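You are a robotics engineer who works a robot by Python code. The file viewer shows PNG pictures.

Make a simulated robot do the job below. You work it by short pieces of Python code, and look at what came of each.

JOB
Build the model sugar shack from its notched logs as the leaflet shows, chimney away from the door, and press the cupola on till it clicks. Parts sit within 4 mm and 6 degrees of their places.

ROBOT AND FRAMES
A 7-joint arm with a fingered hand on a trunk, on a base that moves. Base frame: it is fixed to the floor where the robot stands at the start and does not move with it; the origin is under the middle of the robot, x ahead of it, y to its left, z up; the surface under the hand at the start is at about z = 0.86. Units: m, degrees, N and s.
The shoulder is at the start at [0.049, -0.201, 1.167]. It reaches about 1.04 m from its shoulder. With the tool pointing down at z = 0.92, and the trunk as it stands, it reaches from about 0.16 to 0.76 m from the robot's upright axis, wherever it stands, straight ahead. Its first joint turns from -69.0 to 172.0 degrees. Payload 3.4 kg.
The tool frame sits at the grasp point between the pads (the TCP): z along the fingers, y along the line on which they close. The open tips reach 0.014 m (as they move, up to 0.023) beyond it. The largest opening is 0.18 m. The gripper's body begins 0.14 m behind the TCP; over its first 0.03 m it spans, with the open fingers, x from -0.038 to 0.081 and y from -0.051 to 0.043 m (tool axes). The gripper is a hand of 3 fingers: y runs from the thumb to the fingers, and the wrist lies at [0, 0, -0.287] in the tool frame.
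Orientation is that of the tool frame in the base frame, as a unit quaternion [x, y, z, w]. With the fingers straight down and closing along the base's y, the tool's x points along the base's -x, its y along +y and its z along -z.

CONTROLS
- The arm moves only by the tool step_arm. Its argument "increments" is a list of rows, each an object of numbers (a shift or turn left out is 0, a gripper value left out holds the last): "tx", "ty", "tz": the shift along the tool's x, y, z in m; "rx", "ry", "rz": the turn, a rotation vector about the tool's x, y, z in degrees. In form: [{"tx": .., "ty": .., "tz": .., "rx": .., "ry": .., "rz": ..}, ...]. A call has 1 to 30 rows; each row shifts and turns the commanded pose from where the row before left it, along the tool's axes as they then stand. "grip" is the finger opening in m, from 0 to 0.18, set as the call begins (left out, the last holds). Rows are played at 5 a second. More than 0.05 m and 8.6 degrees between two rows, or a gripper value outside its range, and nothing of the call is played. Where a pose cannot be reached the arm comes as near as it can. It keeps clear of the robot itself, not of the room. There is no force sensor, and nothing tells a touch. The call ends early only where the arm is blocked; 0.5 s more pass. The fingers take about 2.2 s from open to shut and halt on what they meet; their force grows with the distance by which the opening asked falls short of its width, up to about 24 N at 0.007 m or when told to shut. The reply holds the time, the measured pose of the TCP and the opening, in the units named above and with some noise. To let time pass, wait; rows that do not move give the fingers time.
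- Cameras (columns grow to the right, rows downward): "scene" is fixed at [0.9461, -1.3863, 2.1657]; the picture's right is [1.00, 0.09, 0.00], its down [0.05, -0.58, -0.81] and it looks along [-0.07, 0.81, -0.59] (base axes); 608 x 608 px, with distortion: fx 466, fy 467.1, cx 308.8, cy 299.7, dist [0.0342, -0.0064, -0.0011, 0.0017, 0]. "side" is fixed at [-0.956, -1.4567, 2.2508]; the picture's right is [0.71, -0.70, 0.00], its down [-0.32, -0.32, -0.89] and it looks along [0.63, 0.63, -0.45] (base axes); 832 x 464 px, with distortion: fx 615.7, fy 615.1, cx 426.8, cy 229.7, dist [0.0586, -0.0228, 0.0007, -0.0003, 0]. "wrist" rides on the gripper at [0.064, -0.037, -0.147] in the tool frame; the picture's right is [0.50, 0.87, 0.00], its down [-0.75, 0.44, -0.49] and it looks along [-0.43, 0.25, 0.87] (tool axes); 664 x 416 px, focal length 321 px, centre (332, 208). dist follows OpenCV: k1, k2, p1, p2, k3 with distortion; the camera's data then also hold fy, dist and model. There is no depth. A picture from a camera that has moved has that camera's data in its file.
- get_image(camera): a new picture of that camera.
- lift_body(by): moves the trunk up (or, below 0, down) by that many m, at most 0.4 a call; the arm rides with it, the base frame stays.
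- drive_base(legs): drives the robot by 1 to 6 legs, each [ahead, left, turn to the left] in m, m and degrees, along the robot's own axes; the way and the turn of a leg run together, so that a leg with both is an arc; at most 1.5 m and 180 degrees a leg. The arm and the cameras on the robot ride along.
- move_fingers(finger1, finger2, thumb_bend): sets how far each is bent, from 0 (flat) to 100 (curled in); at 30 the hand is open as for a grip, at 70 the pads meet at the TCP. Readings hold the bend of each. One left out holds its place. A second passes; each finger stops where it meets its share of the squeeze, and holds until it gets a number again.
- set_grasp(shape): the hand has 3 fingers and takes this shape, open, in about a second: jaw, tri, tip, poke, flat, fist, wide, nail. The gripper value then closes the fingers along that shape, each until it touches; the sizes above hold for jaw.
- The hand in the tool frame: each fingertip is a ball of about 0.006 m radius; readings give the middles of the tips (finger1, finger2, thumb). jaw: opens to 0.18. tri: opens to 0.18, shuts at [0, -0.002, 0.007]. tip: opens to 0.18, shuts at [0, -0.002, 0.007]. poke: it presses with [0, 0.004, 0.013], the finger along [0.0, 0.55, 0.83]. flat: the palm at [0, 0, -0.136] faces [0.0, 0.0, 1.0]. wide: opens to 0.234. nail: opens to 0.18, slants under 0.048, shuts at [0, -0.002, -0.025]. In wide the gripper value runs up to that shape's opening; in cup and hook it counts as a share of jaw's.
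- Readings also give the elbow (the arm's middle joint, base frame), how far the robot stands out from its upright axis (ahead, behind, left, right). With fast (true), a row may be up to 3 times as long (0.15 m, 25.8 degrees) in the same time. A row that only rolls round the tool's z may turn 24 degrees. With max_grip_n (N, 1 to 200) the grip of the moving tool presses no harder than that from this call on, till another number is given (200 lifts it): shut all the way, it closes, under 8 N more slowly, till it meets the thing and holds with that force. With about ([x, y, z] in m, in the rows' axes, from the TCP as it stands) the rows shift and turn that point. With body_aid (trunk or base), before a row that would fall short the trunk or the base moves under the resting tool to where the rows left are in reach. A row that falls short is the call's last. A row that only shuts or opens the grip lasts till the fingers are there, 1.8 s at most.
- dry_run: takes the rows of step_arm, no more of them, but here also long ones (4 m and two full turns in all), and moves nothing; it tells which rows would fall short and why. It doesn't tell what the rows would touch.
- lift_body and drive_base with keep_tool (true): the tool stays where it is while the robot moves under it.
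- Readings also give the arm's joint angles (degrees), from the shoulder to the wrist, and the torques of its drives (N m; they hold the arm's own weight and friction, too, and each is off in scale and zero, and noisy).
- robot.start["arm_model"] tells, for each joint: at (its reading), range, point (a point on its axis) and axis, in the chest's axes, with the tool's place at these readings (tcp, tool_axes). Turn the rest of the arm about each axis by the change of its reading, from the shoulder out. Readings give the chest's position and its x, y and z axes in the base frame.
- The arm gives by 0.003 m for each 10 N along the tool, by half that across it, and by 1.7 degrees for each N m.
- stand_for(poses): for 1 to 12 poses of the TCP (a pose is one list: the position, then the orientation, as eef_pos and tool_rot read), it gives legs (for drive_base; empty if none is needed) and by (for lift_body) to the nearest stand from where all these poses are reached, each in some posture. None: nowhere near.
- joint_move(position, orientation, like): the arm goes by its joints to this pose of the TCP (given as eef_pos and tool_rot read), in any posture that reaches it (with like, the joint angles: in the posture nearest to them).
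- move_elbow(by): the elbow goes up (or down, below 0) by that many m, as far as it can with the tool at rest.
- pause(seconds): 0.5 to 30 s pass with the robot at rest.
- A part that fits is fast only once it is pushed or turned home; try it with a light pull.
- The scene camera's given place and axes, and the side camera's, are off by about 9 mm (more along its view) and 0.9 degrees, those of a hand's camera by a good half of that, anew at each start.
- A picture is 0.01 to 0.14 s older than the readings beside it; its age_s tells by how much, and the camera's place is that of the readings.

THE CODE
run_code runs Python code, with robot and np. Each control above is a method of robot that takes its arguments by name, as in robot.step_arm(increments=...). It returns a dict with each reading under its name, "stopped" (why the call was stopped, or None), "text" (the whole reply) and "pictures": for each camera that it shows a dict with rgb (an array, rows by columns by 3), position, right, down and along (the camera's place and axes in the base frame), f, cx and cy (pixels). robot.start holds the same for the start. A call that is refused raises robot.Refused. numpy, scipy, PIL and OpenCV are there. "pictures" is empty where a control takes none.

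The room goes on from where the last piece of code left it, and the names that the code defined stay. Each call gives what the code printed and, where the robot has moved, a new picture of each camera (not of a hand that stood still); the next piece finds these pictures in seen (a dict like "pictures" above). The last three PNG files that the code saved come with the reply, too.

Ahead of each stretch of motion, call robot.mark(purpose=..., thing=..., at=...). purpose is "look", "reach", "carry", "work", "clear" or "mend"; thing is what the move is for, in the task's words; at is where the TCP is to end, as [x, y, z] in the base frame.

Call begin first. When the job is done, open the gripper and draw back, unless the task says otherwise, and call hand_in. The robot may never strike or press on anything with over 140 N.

Request:
begin()

```text
The code runs in /workdir/runs/start0.
time: 0.0
eef_pos: [0.3688, -0.3724, 1.1219]
tool_rot: [0.0, 1.0, 0.0, -0.002]
grip_width: 0.1801
shape: jaw
bend: [30.0, 30.0, 30.0]
fingertips: [[0.0827, 0.0478, 0.0068], [-0.0829, 0.0476, 0.0071], [0.0008, -0.0963, 0.0069]]
joint angles: [11.3, 116.9, 13.0, 109.7, -58.4, 97.6, 113.5]
joint torques: [7.62, 14.65, 8.23, -3.72, 1.12, -0.08, 0.06]
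elbow: [0.0618, -0.5417, 1.3513]
trunk travel left (down, up): [-0.275, 0.267]
robot x, y, heading: [0.0016, -0.0021, -0.0]
stands out: [0.461, 0.255, 0.237, 0.631]
chest position: [0.0323, -0.0063, 1.1691]
chest axes: [[0.9952, 0.0005, -0.0977], [0.0, 1.0, 0.0056], [0.0977, -0.0056, 0.9952]]
at 0 s; pictures: scene, wrist, side
```

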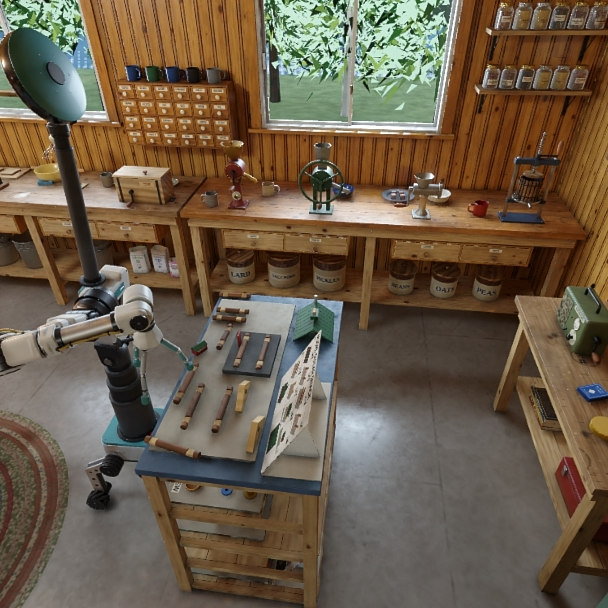

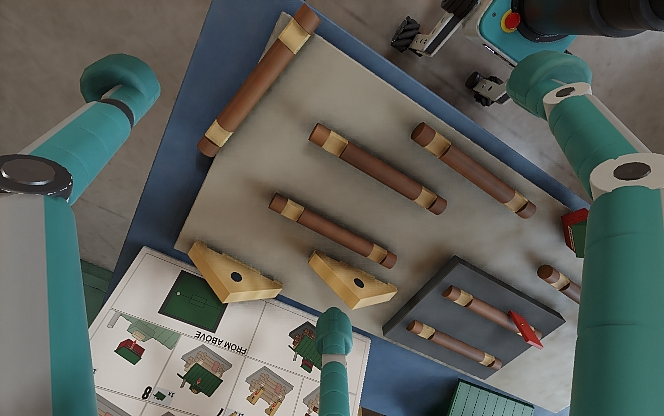

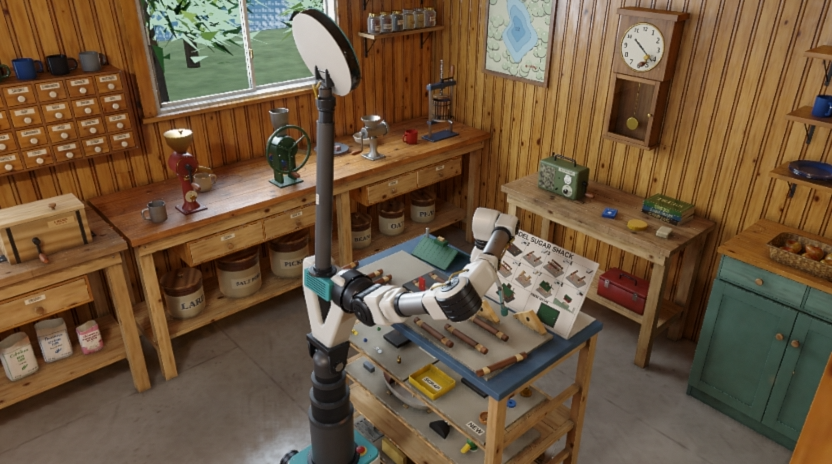

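```python
import cv2, os, json
from PIL import Image
print(robot.start.keys())
print(robot.start['arm_model'])
P=robot.start['pictures']
for k,v in P.items():
    print(k,{a:(b if a!='rgb' else b.shape) for a,b in v.items()})
def crop(img,box,s,name):
    x0,y0,x1,y1=box
    im=Image.fromarray(img[y0:y1,x0:x1]).resize((int((x1-x0)*s),int((y1-y0)*s)),Image.LANCZOS)
    im.save(name)
crop(P['scene']['rgb'],(130,280,360,510),5,'a.png')
crop(P['side']['rgb'],(340,215,620,400),5,'b.png')
crop(P['wrist']['rgb'],(0,0,664,416),2.3,'c.png')
```

```text
dict_keys(['stopped', 'text', 'time', 'eef_pos', 'tool_rot', 'grip_width', 'shape', 'bend', 'fingertips', 'joint angles', 'joint torques', 'elbow', 'trunk travel left (down, up)', 'robot x, y, heading', 'stands out', 'chest position', 'chest axes', 'pictures', 'arm_model'])
{'at': [11.31, 116.86, 13.02, 109.66, -58.35, 97.56, 113.52], 'range': [[-66.0, 170.0], [-23.0, 147.0], [-147.0, 147.0], [2.0, 144.0], [-164.0, 164.0], [-115.0, 115.0], [-172.0, 172.0]], 'point': [[0.0176, -0.1195, 0.0011], [0.0176, -0.1944, 0.0015], [0.0072, -0.2971, 0.0532], [0.0123, -0.5334, 0.1863], [0.1209, -0.5141, 0.2286], [0.3101, -0.3575, 0.2776], [0.3155, -0.358, 0.2229]], 'axis': [[-0.0005, -1.0, 0.0056], [-0.9802, -0.0006, -0.198], [-0.09, -0.8896, 0.4478], [-0.3927, 0.4449, 0.8049], [0.8922, 0.3967, 0.2161], [-0.3961, 0.917, -0.0481], [0.0979, -0.01, -0.9951]], 'slides': [False, False, False, False, False, False, False], 'tcp': [0.3382, -0.3603, -0.0082], 'tool_axes': [[-0.9952, 0.0002, -0.0979], [0.0012, 1.0, -0.0099], [0.0979, -0.01, -0.9951]]}
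scene {'position': array([ 0.9461, -1.3863,  2.1657]), 'right': array([0.9962, 0.0869, 0.    ]), 'down': array([ 0.0508, -0.583 , -0.8109]), 'along': array([-0.0704,  0.8078, -0.5852]), 'f': 466.0, 'cx': 308.8, 'cy': 299.7, 'fy': 467.1, 'dist': array([ 0.0342, -0.0064, -0.0011,  0.0017,  0.    ]), 'model': 'radial', 'age_s': 0.116, 'rgb': (608, 608, 3)}
wrist {'position': array([ 0.3052, -0.4095,  1.2699]), 'right': array([-5.009e-01,  8.655e-01,  8.000e-04]), 'down': array([0.7541, 0.436 , 0.4913]), 'along': array([ 0.4248,  0.2466, -0.871 ]), 'f': 320.8, 'cx': 332.0, 'cy': 208.0, 'age_s': 0.134, 'rgb': (416, 664, 3)}
side {'position': array([-0.956 , -1.4567,  2.2508]), 'right': array([ 0.7114, -0.7028,  0.    ]), 'down': array([-0.3186, -0.3225, -0.8914]), 'along': array([ 0.6265,  0.6341, -0.4533]), 'f': 615.7, 'cx': 426.8, 'cy': 229.7, 'fy': 615.1, 'dist': array([ 0.0586, -0.0228,  0.0007, -0.0003,  0.    ]), 'model': 'radial', 'age_s': 0.139, 'rgb': (464, 832, 3)}
at 0 s; pictures: a.png, b.png, c.png
```

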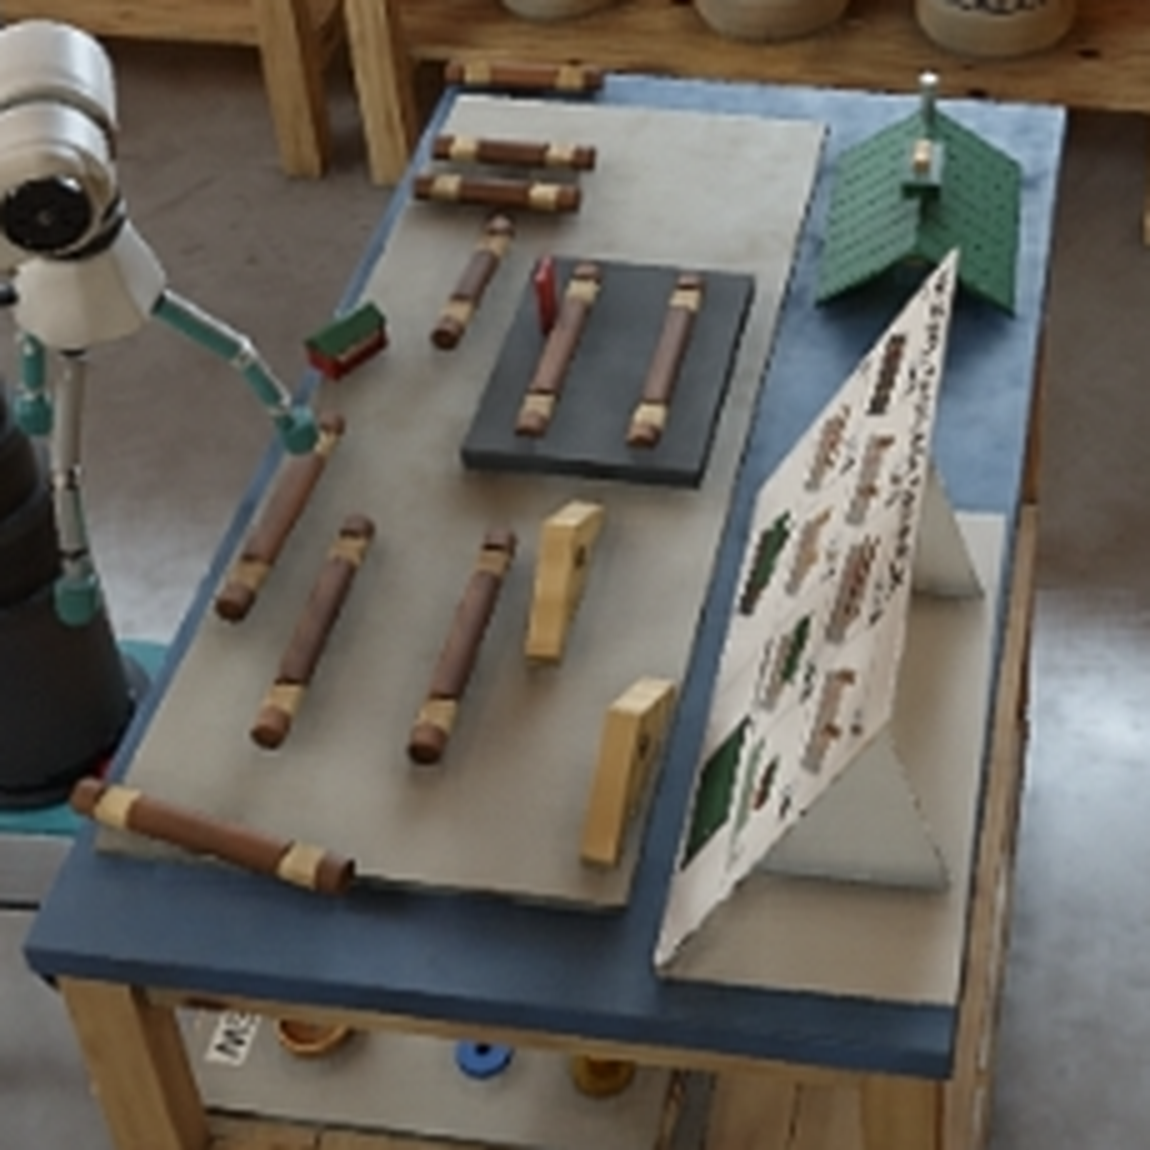

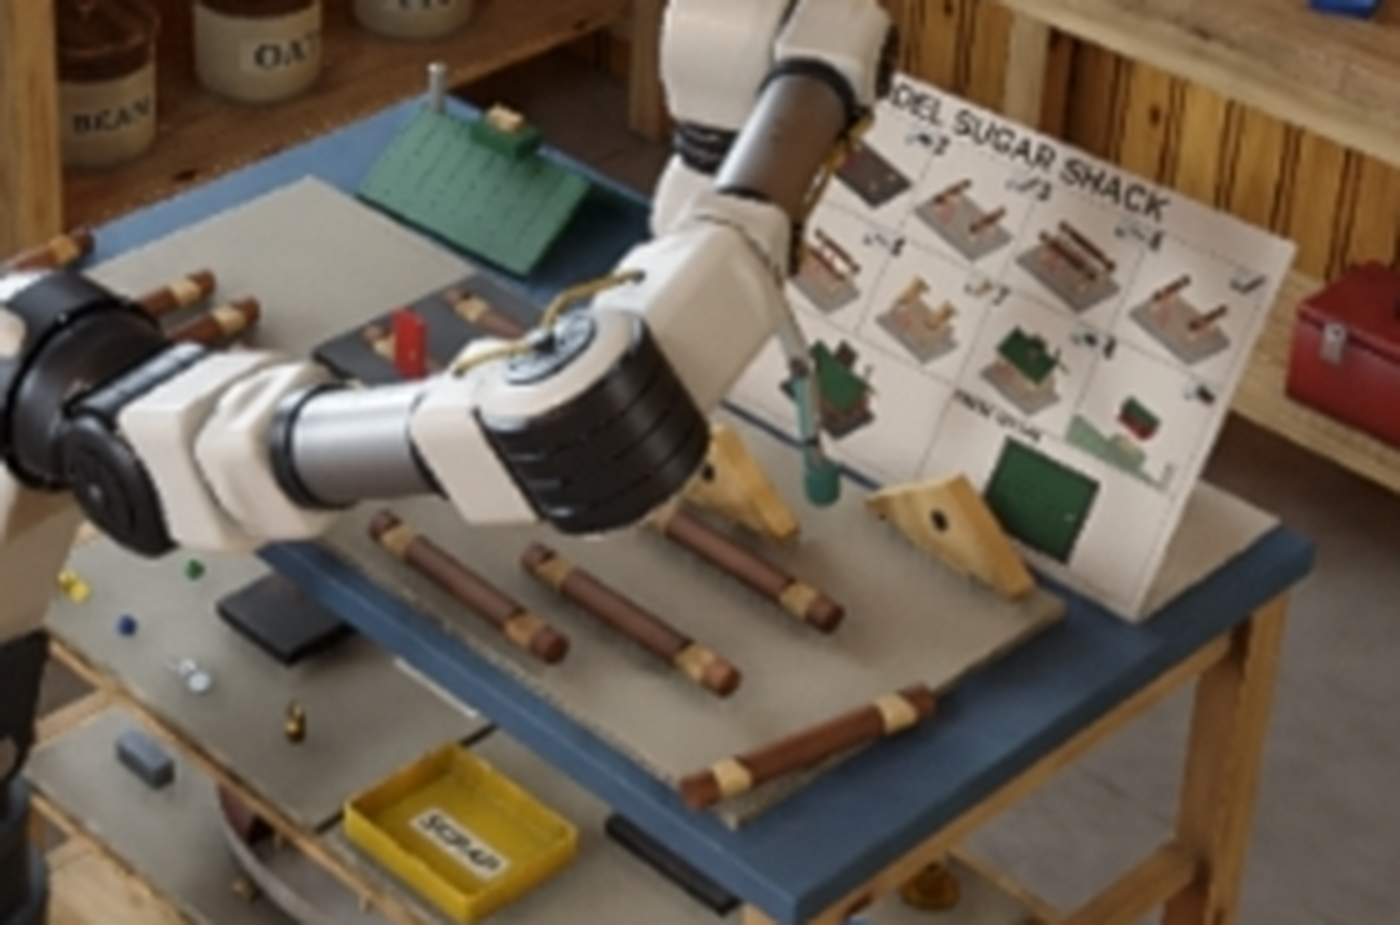

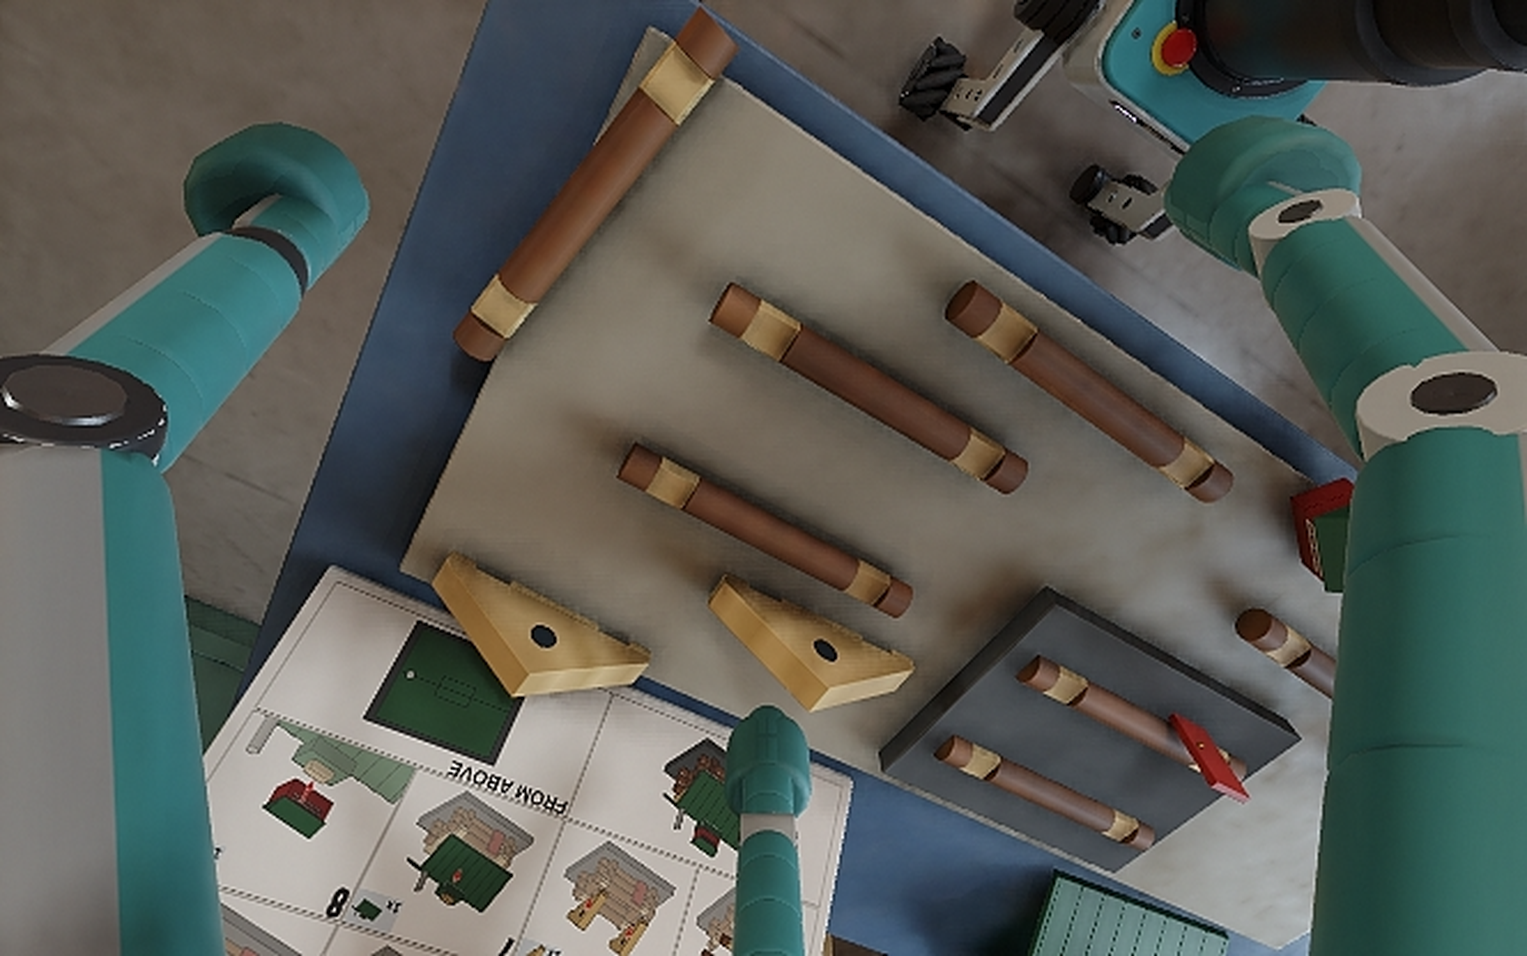

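```python
from scipy.spatial.transform import Rotation as Rot
def camR(c): return np.array([c['right'],c['down'],c['along']],float)
def camK(c): return np.array([[c['f'],0,c['cx']],[0,c.get('fy',c['f']),c['cy']],[0,0,1.]])
def proj(c,X):
    X=np.atleast_2d(np.array(X,float)); Y=(X-np.array(c['position']))@camR(c).T
    x=Y[:,0]/Y[:,2]; y=Y[:,1]/Y[:,2]
    d=c.get('dist',None)
    if d is not None:
        k1,k2,p1,p2,k3=d; r2=x*x+y*y; s=1+k1*r2+k2*r2**2+k3*r2**3
        x,y=x*s+2*p1*x*y+p2*(r2+2*x*x), y*s+p1*(r2+2*y*y)+2*p2*x*y
    return np.c_[c['f']*x+c['cx'],c.get('fy',c['f'])*y+c['cy']]
def ray(c,uv):
    uv=np.atleast_2d(np.array(uv,float))
    d=c.get('dist',None)
    n=cv2.undistortPoints(uv.reshape(-1,1,2),camK(c),np.array(d if d is not None else [0,0,0,0,0],float)).reshape(-1,2)
    v=np.c_[n,np.ones(len(n))]@camR(c)
    return v/np.linalg.norm(v,axis=1,keepdims=True)
def onz(c,uv,z):
    v=ray(c,uv); p=np.array(c['position']); t=(z-p[2])/v[:,2]
    return p+v*t[:,None]
def tri(obs):
    A=np.zeros((3,3));b=np.zeros(3)
    for c,uv in obs:
        v=ray(c,uv)[0]; M=np.eye(3)-np.outer(v,v); A+=M; b+=M@np.array(c['position'])
    X=np.linalg.solve(A,b)
    return X,[np.round(proj(c,X)[0]-uv,1) for c,uv in obs]
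def plane_view(c,o,ex,ey,w,h,res):
    u,v=np.meshgrid(np.arange(int(w/res))*res,np.arange(int(h/res))*res)
    X=np.array(o)+u[...,None]*np.array(ex)+v[...,None]*np.array(ey)
    uv=proj(c,X.reshape(-1,3)).reshape(u.shape+(2,)).astype(np.float32)
    return cv2.remap(c['rgb'],uv[...,0],uv[...,1],cv2.INTER_CUBIC)
def top(c,z,x0,x1,y0,y1,res=0.001,grid=0.05):
    # picture: up = +x, left = +y
    im=plane_view(c,[x1,y1,z],[0,-1,0],[-1,0,0],y1-y0,x1-x0,res).copy()
    if grid:
        for x in np.arange(np.ceil(x0/grid)*grid,x1,grid):
            r=int(round((x1-x)/res)); cv2.line(im,(0,r),(12,r),(255,255,0),1); cv2.putText(im,'%.2f'%x,(14,r+4),0,0.4,(255,255,0),1)
            for y in np.arange(np.ceil(y0/grid)*grid,y1,grid):
                cv2.circle(im,(int(round((y1-y)/res)),r),1,(255,255,0),-1)
        for y in np.arange(np.ceil(y0/grid)*grid,y1,grid):
            q=int(round((y1-y)/res)); cv2.putText(im,'%.2f'%y,(q-15,12),0,0.4,(255,255,0),1)
    return im
def save(im,n): Image.fromarray(im).save(n)
P0=P
save(top(P['scene'],0.87,0.15,0.9,-0.6,0.55,0.0008),'a.png')
save(top(P['wrist'],0.87,0.15,0.9,-0.6,0.55,0.0008),'b.png')
save(top(P['side'],0.87,0.15,0.9,-0.6,0.55,0.0008),'c.png')
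```

```text
at 0 s; pictures: a.png, b.png, c.png
```

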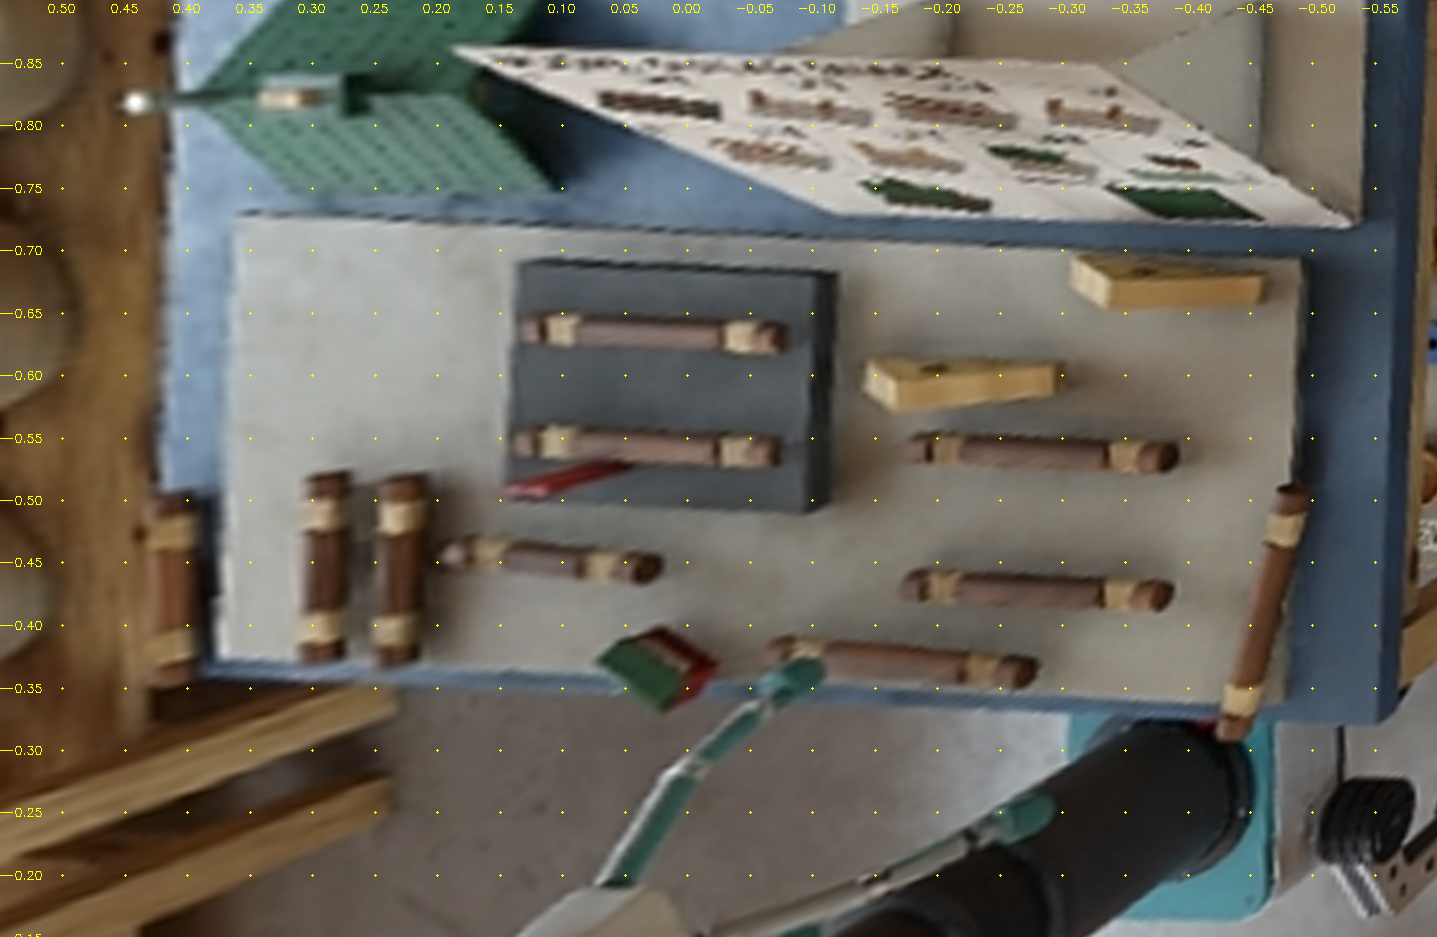

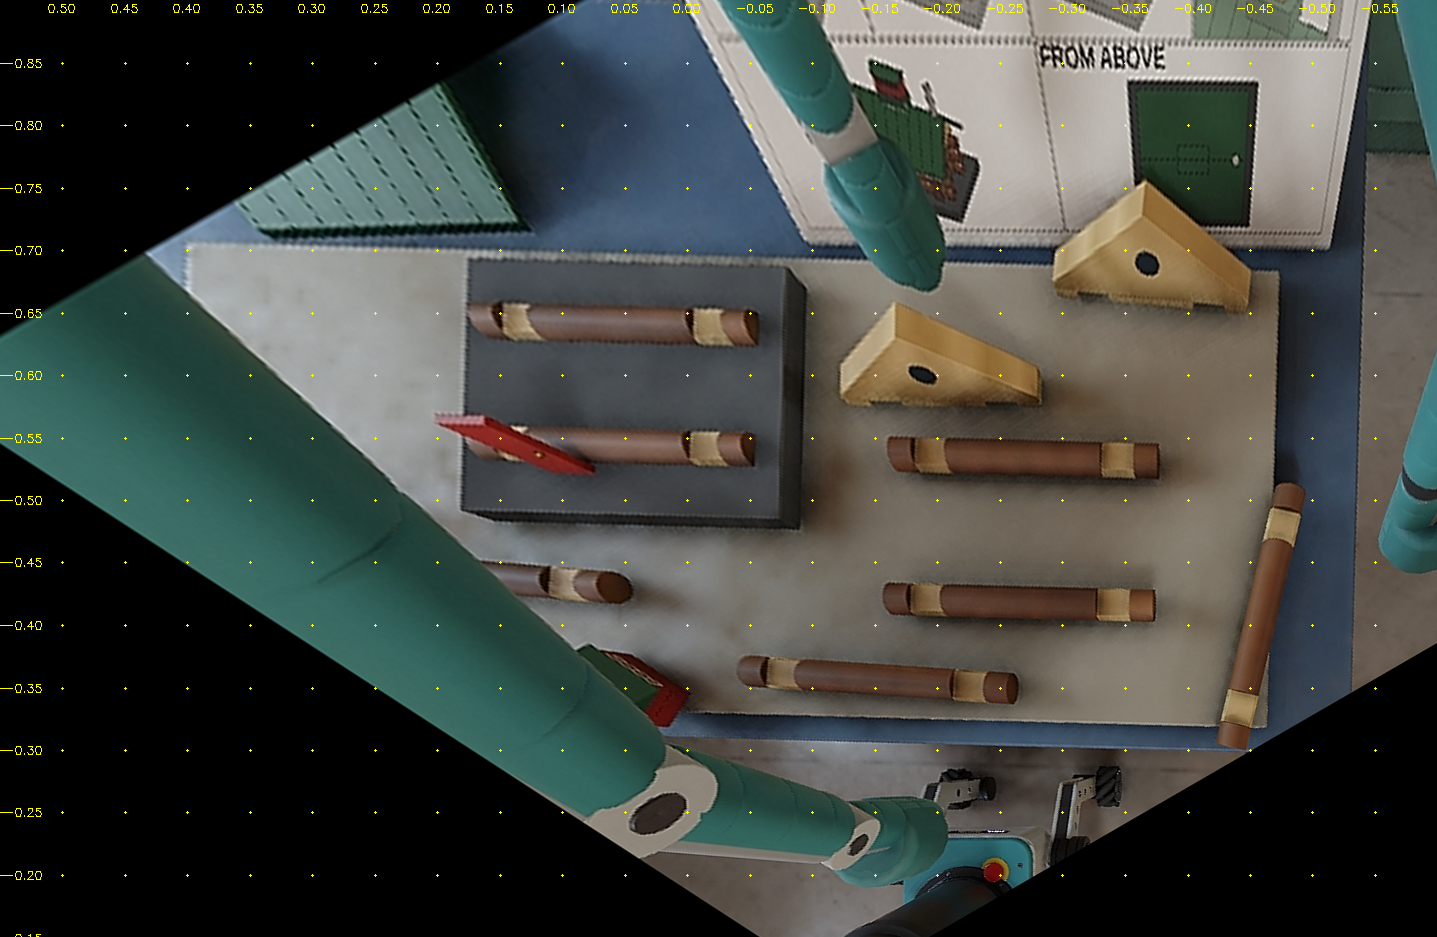

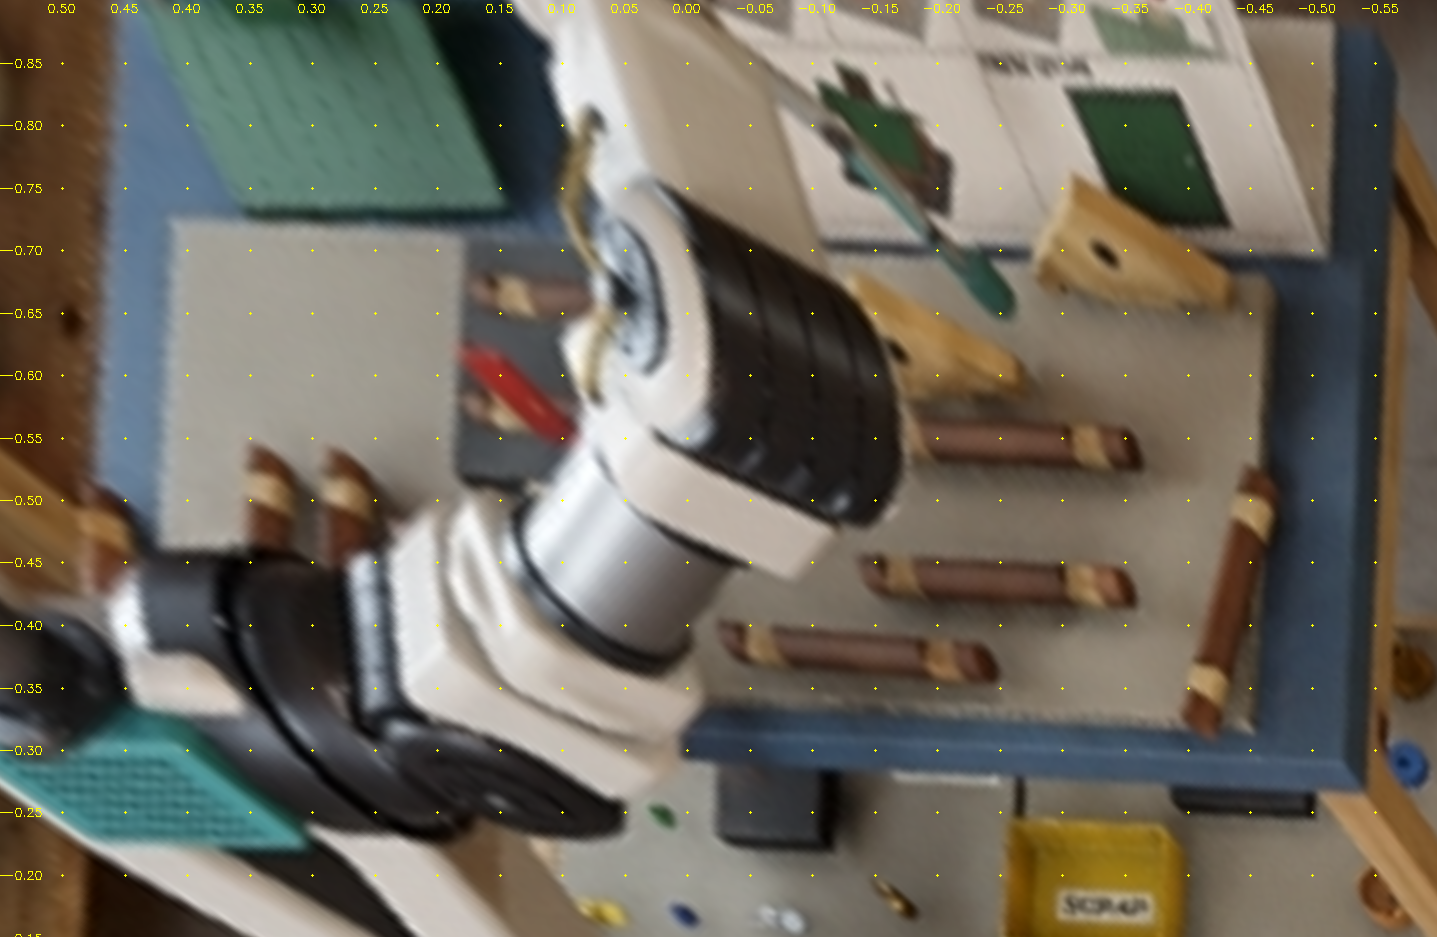

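```python
def grab(cam,n=6):
    ims=[];c=None
    for i in range(n):
        r=robot.get_image(camera=cam); c=dict(r['pictures'][cam]); ims.append(c['rgb'].astype(np.float32))
    c['rgb']=np.clip(np.mean(ims,0)+0.5,0,255).astype(np.uint8)
    return c,r
S0,r=grab('scene'); D0,r=grab('side'); W0,r=grab('wrist')
print(r['text'])
sc=lambda u,v:np.array([130+u/5-0.5,280+v/5-0.5]); sd=lambda u,v:np.array([340+u/5-0.5,215+v/5-0.5]); wr=lambda u,v:np.array([u/2.3-0.5,v/2.3-0.5])
TR,e=tri([(S0,sc(887,728)),(D0,sd(1295,245))]);print(TR,e)
BR,e=tri([(S0,sc(660,968)),(D0,sd(1135,618)),(W0,wr(331,567))]);print(BR,e)
BL,e=tri([(S0,sc(758,497)),(W0,wr(851,778))]);print(BL,e)
ex=np.array([0,-1.,0]); ey=(BR-TR); L=np.linalg.norm(ey); ey/=L; print(L,ey)
o=TR-ex*0.46-ey*0.02
save(plane_view(D0,o,ex,ey,0.5,L+0.05,0.0004),'a.png')
save(plane_view(W0,o,ex,ey,0.5,L+0.05,0.0004),'b.png')
save(plane_view(S0,o,ex,ey,0.5,L+0.05,0.0004),'c.png')
```

```text
taken
[ 0.86519917 -0.51460312  1.11000129] [array([ 0.3, -4.3]), array([2. , 2.6])]
[ 0.71623346 -0.5122481   0.85534212] [array([-0.7, -3.1]), array([3. , 1.9]), array([3.1, 0.6])]
[ 0.72467521 -0.08708969  0.84331494] [array([ 0.4, -2.1]), array([-2.5, -3.7])]
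0.29503833670179025 [-0.50490289  0.00798209 -0.86313925]
at 0 s; pictures: a.png, b.png, c.png
```

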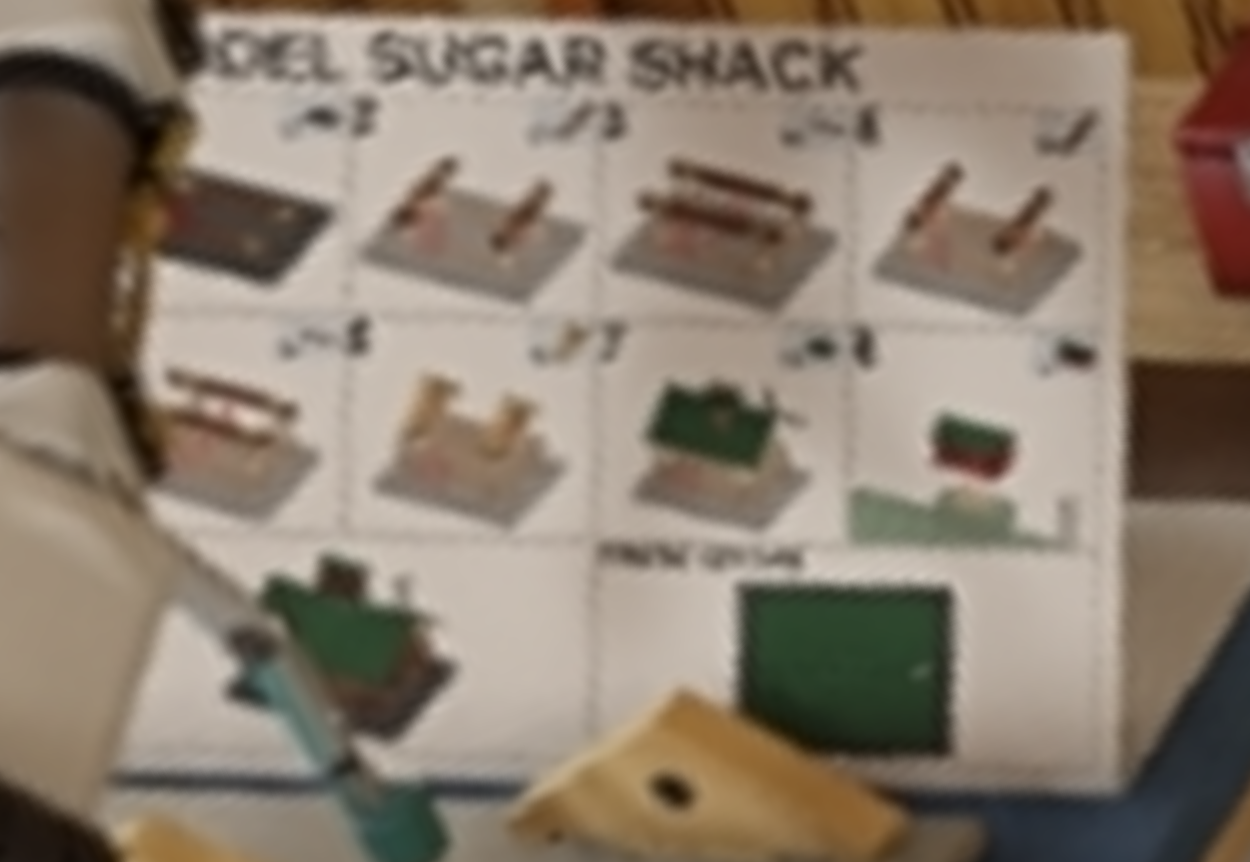

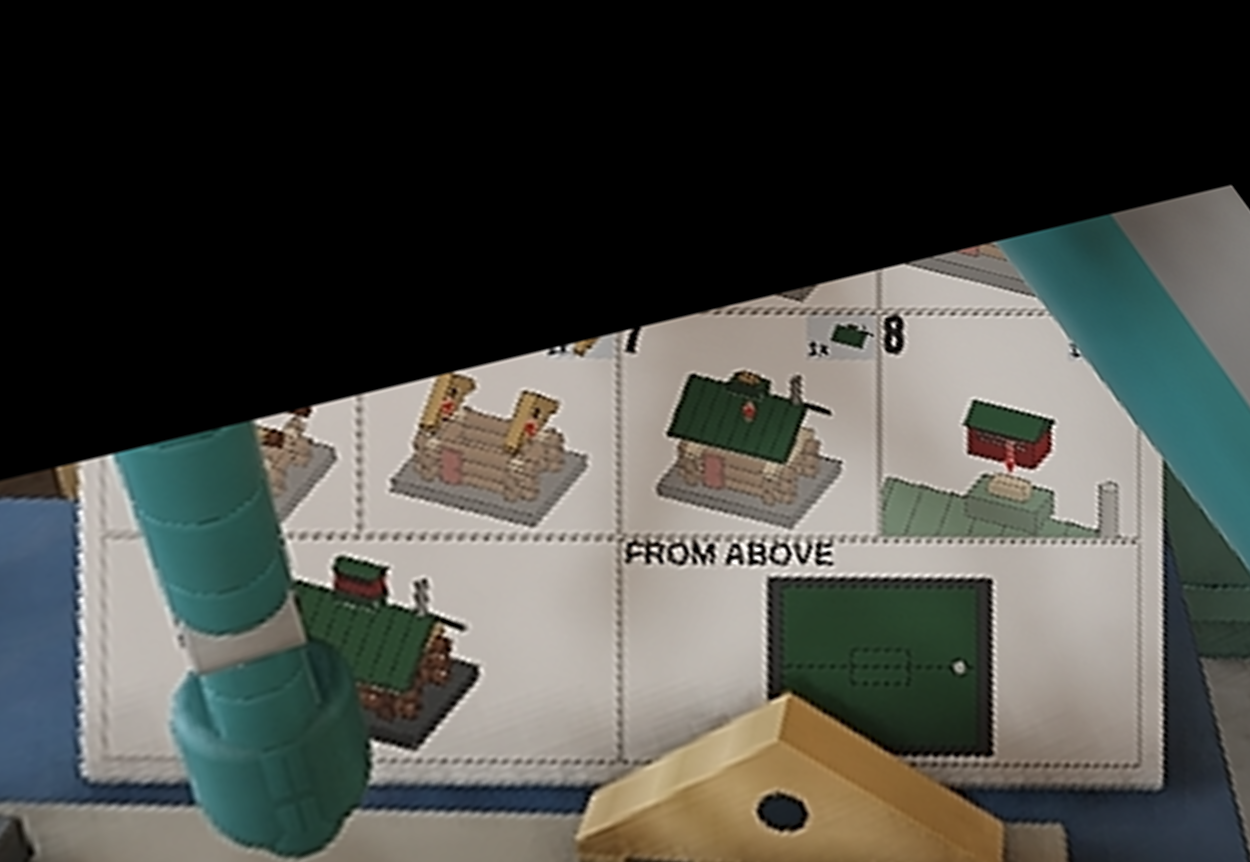

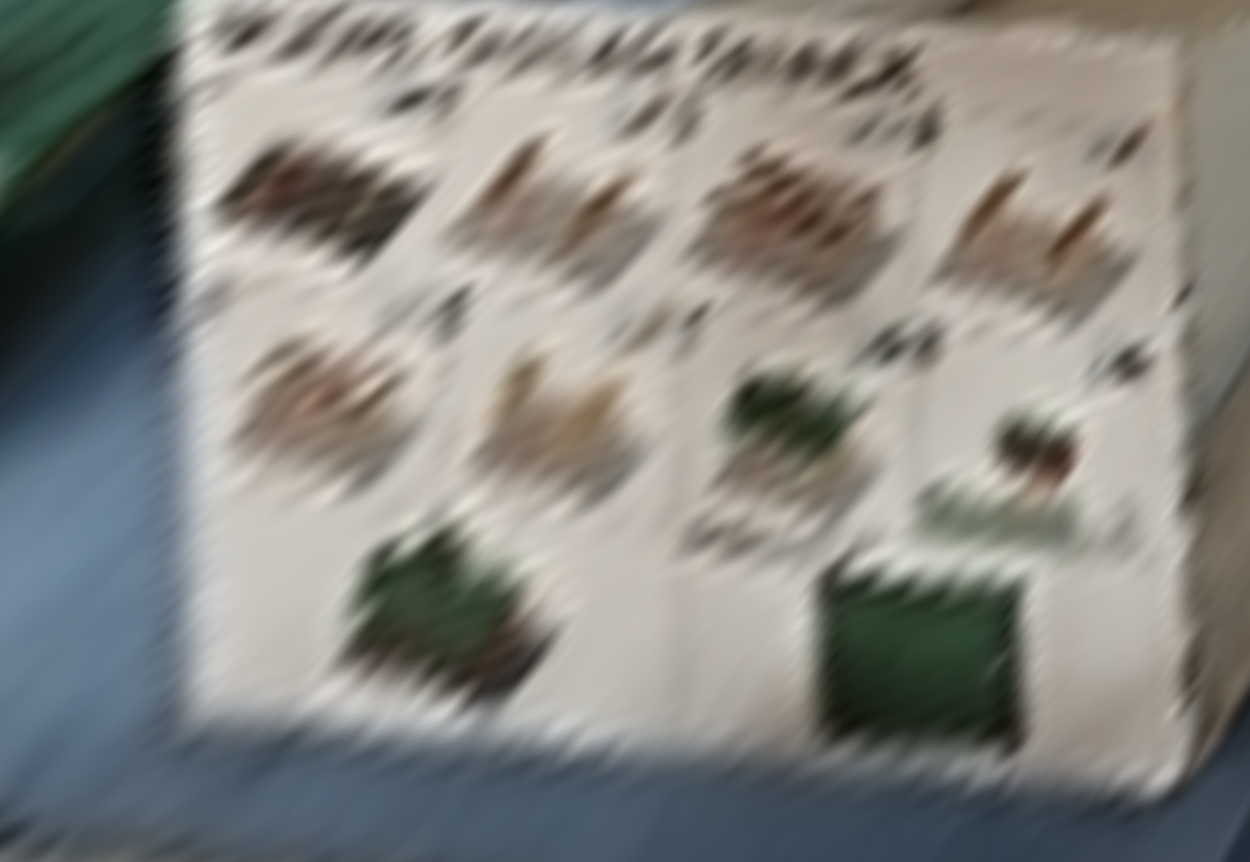

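```python
st=robot.start
def TR_(r): return np.array(r['eef_pos'],float),Rot.from_quat(r['tool_rot']).as_matrix()
p,R=TR_(st)
tips=np.array(st['fingertips'])@R.T+p
def mark(img,uvs,s=1,off=(0,0),col=(255,0,0),rad=3):
    for u,v in uvs: cv2.circle(img,(int(round((u-off[0]+0.5)*s)),int(round((v-off[1]+0.5)*s))),rad,col,1)
def zoom(c,box,s):
    x0,y0,x1,y1=box
    return np.array(Image.fromarray(c['rgb'][y0:y1,x0:x1]).resize((int((x1-x0)*s),int((y1-y0)*s)),Image.BICUBIC))
im=zoom(W0,(0,0,664,416),2.3); 
for t in tips:
    dep=(t-W0['position'])@W0['along']; mark(im,proj(W0,t),2.3,rad=int(0.006/dep*321*2.3))
save(im,'a.png')
im=zoom(S0,(110,290,220,420),8); mark(im,proj(S0,tips),8,(110,290),rad=14); save(im,'b.png')
def Rdown(yaw,tilt=None):
    R=Rot.from_euler('z',yaw,degrees=True).as_matrix()@np.diag([-1.,1,-1])
    return R
def Q(R): return Rot.from_matrix(R).as_quat().tolist()
def pose(p,yaw): return list(map(float,p))+Q(Rdown(yaw))
for name,ps in dict(shorts=[pose([0.44,0.43,0.88],0),pose([0.44,0.12,0.88],90),pose([0.58,0.1,0.9],0),pose([0.58,-0.04,0.9],0)],
   longs=[pose([0.41,-0.45,0.88],0),pose([0.53,-0.27,0.88],90),pose([0.63,0.03,0.93],90),pose([0.53,0.03,0.93],90),pose([0.67,-0.37,0.9],90)],
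   roof=[pose([0.80,0.25,0.95],90),pose([0.58,0.03,1.03],-90)],
   alll=[pose([0.44,0.43,0.88],0),pose([0.41,-0.45,0.88],0),pose([0.67,-0.37,0.9],90),pose([0.80,0.25,0.95],90),pose([0.58,0.03,1.03],-90)]).items():
    print(name,robot.stand_for(poses=ps)['text'])
```

```text
shorts legs: [[0.0, 0.15, 0.0]]
by: -0.1
longs legs: []
by: -0.2
roof legs: [[0.0, 0.225, 0.0], [0.0, 0.0, 60.0]]
by: 0.0
alll legs: [[0.0, 0.075, 0.0], [0.0, 0.0, 60.0]]
by: 0.0
at 0 s; pictures: scene, wrist, side, a.png, b.png
```

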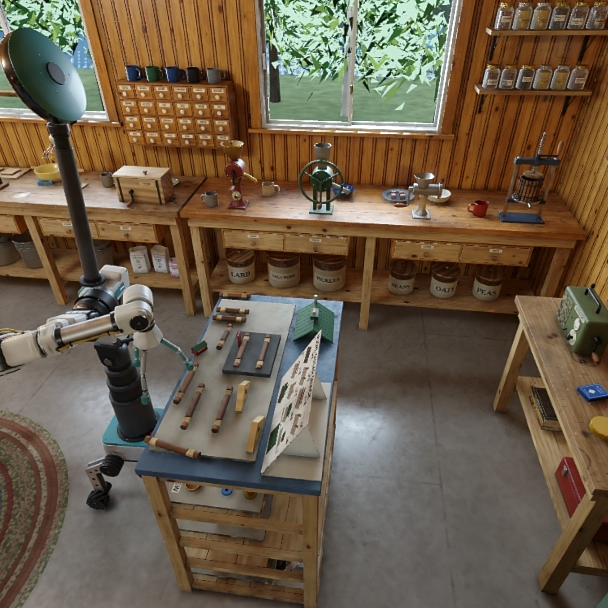

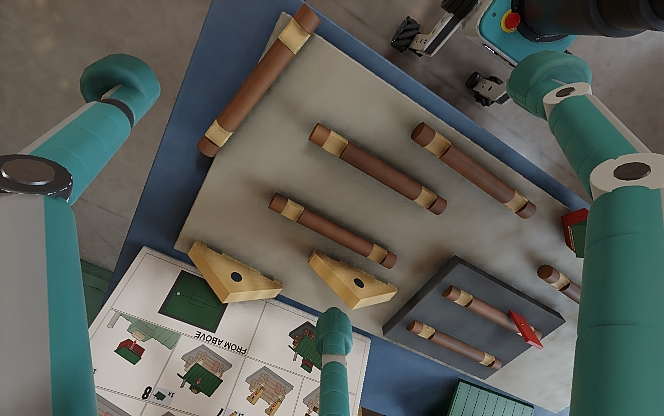

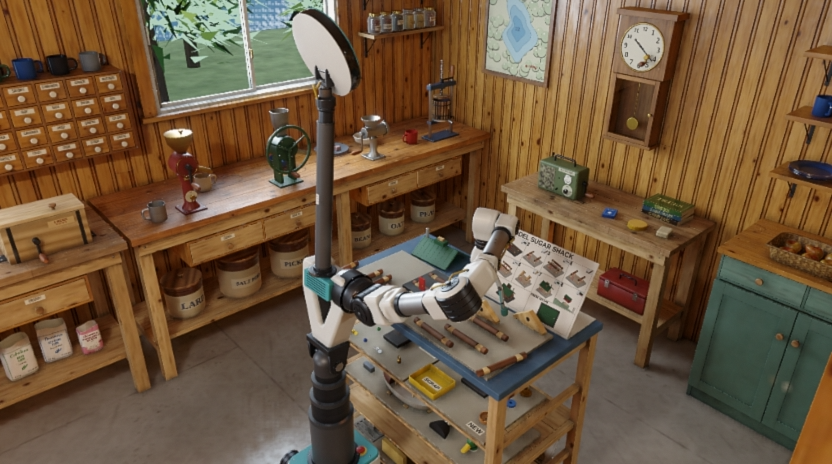

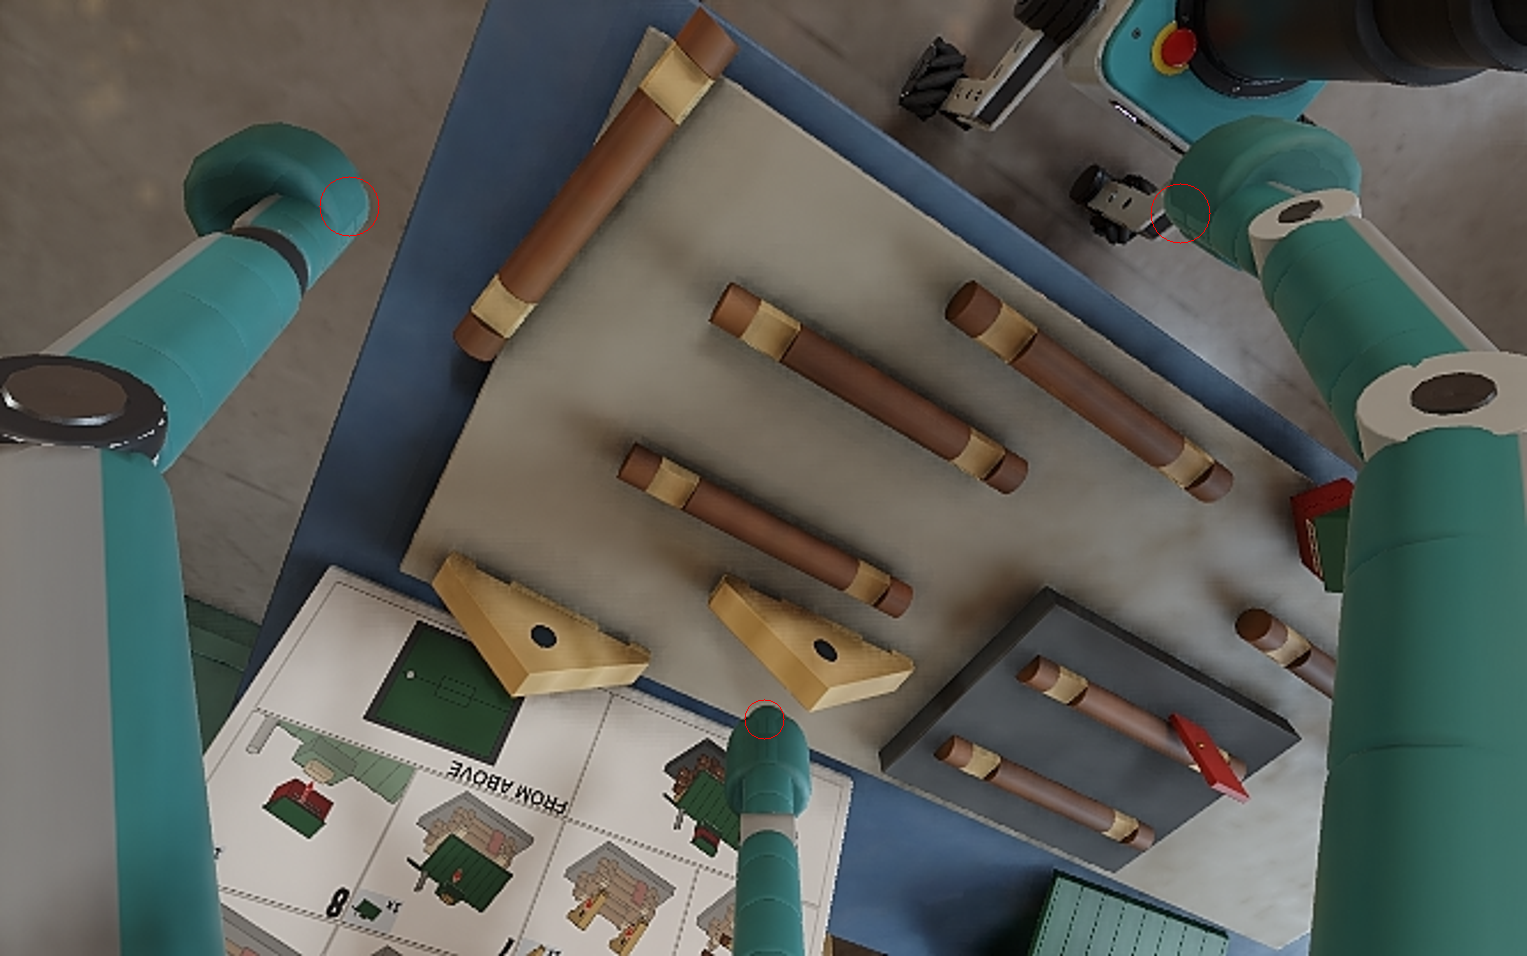

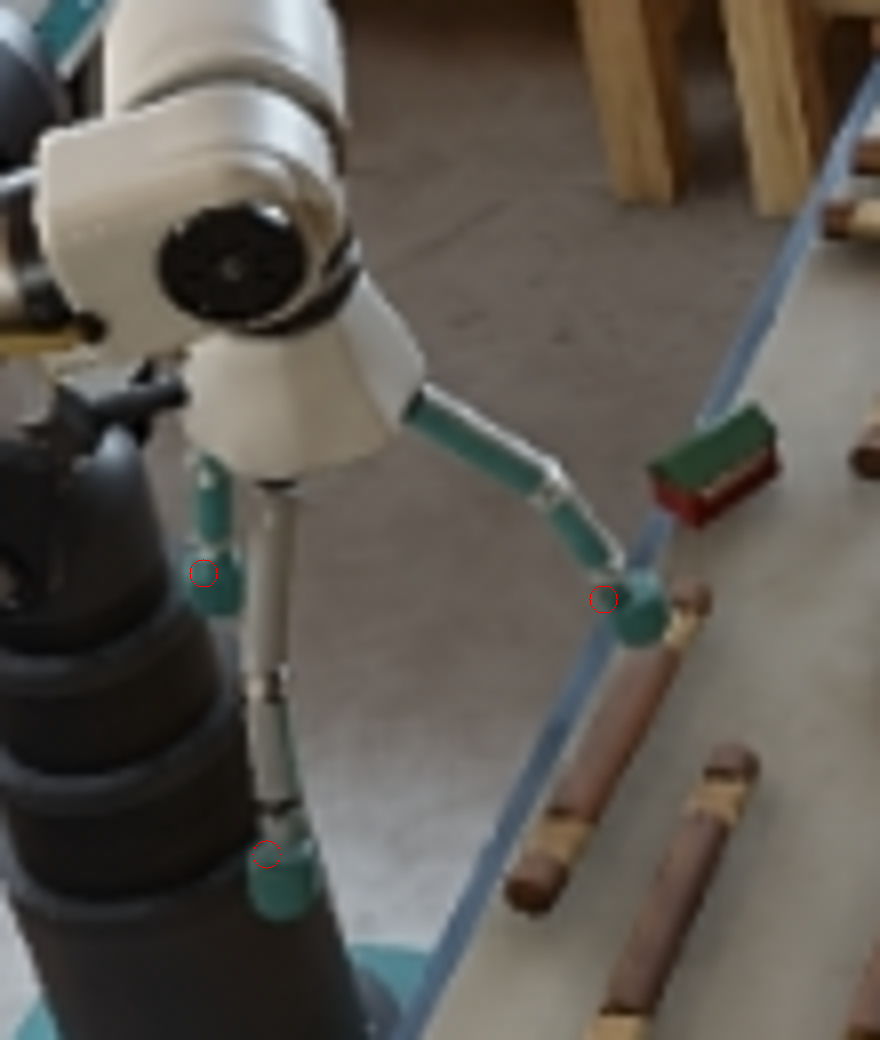

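```python
print(onz(W0,[wr(925,80),wr(1095,190),wr(900,100),wr(1072,190)],0.06))
print(onz(S0,[(97,497),(112,465),(90,470)],0.06))
crop(S0['rgb'],(60,380,260,608),5,'a.png')
crop(D0['rgb'],(260,330,620,464),4,'b.png')
crop(W0['rgb'],(370,0,600,130),6,'c.png')
```

```text
[[ 0.20692366 -0.19827409  0.06      ]
 [ 0.19674242  0.11713959  0.06      ]
 [ 0.24604799 -0.21462779  0.06      ]
 [ 0.21450901  0.08643292  0.06      ]]
[[-0.18835923 -0.19214241  0.06      ]
 [-0.19260179 -0.01600391  0.06      ]
 [-0.29128646 -0.05286489  0.06      ]]
at 0 s; pictures: a.png, b.png, c.png
```

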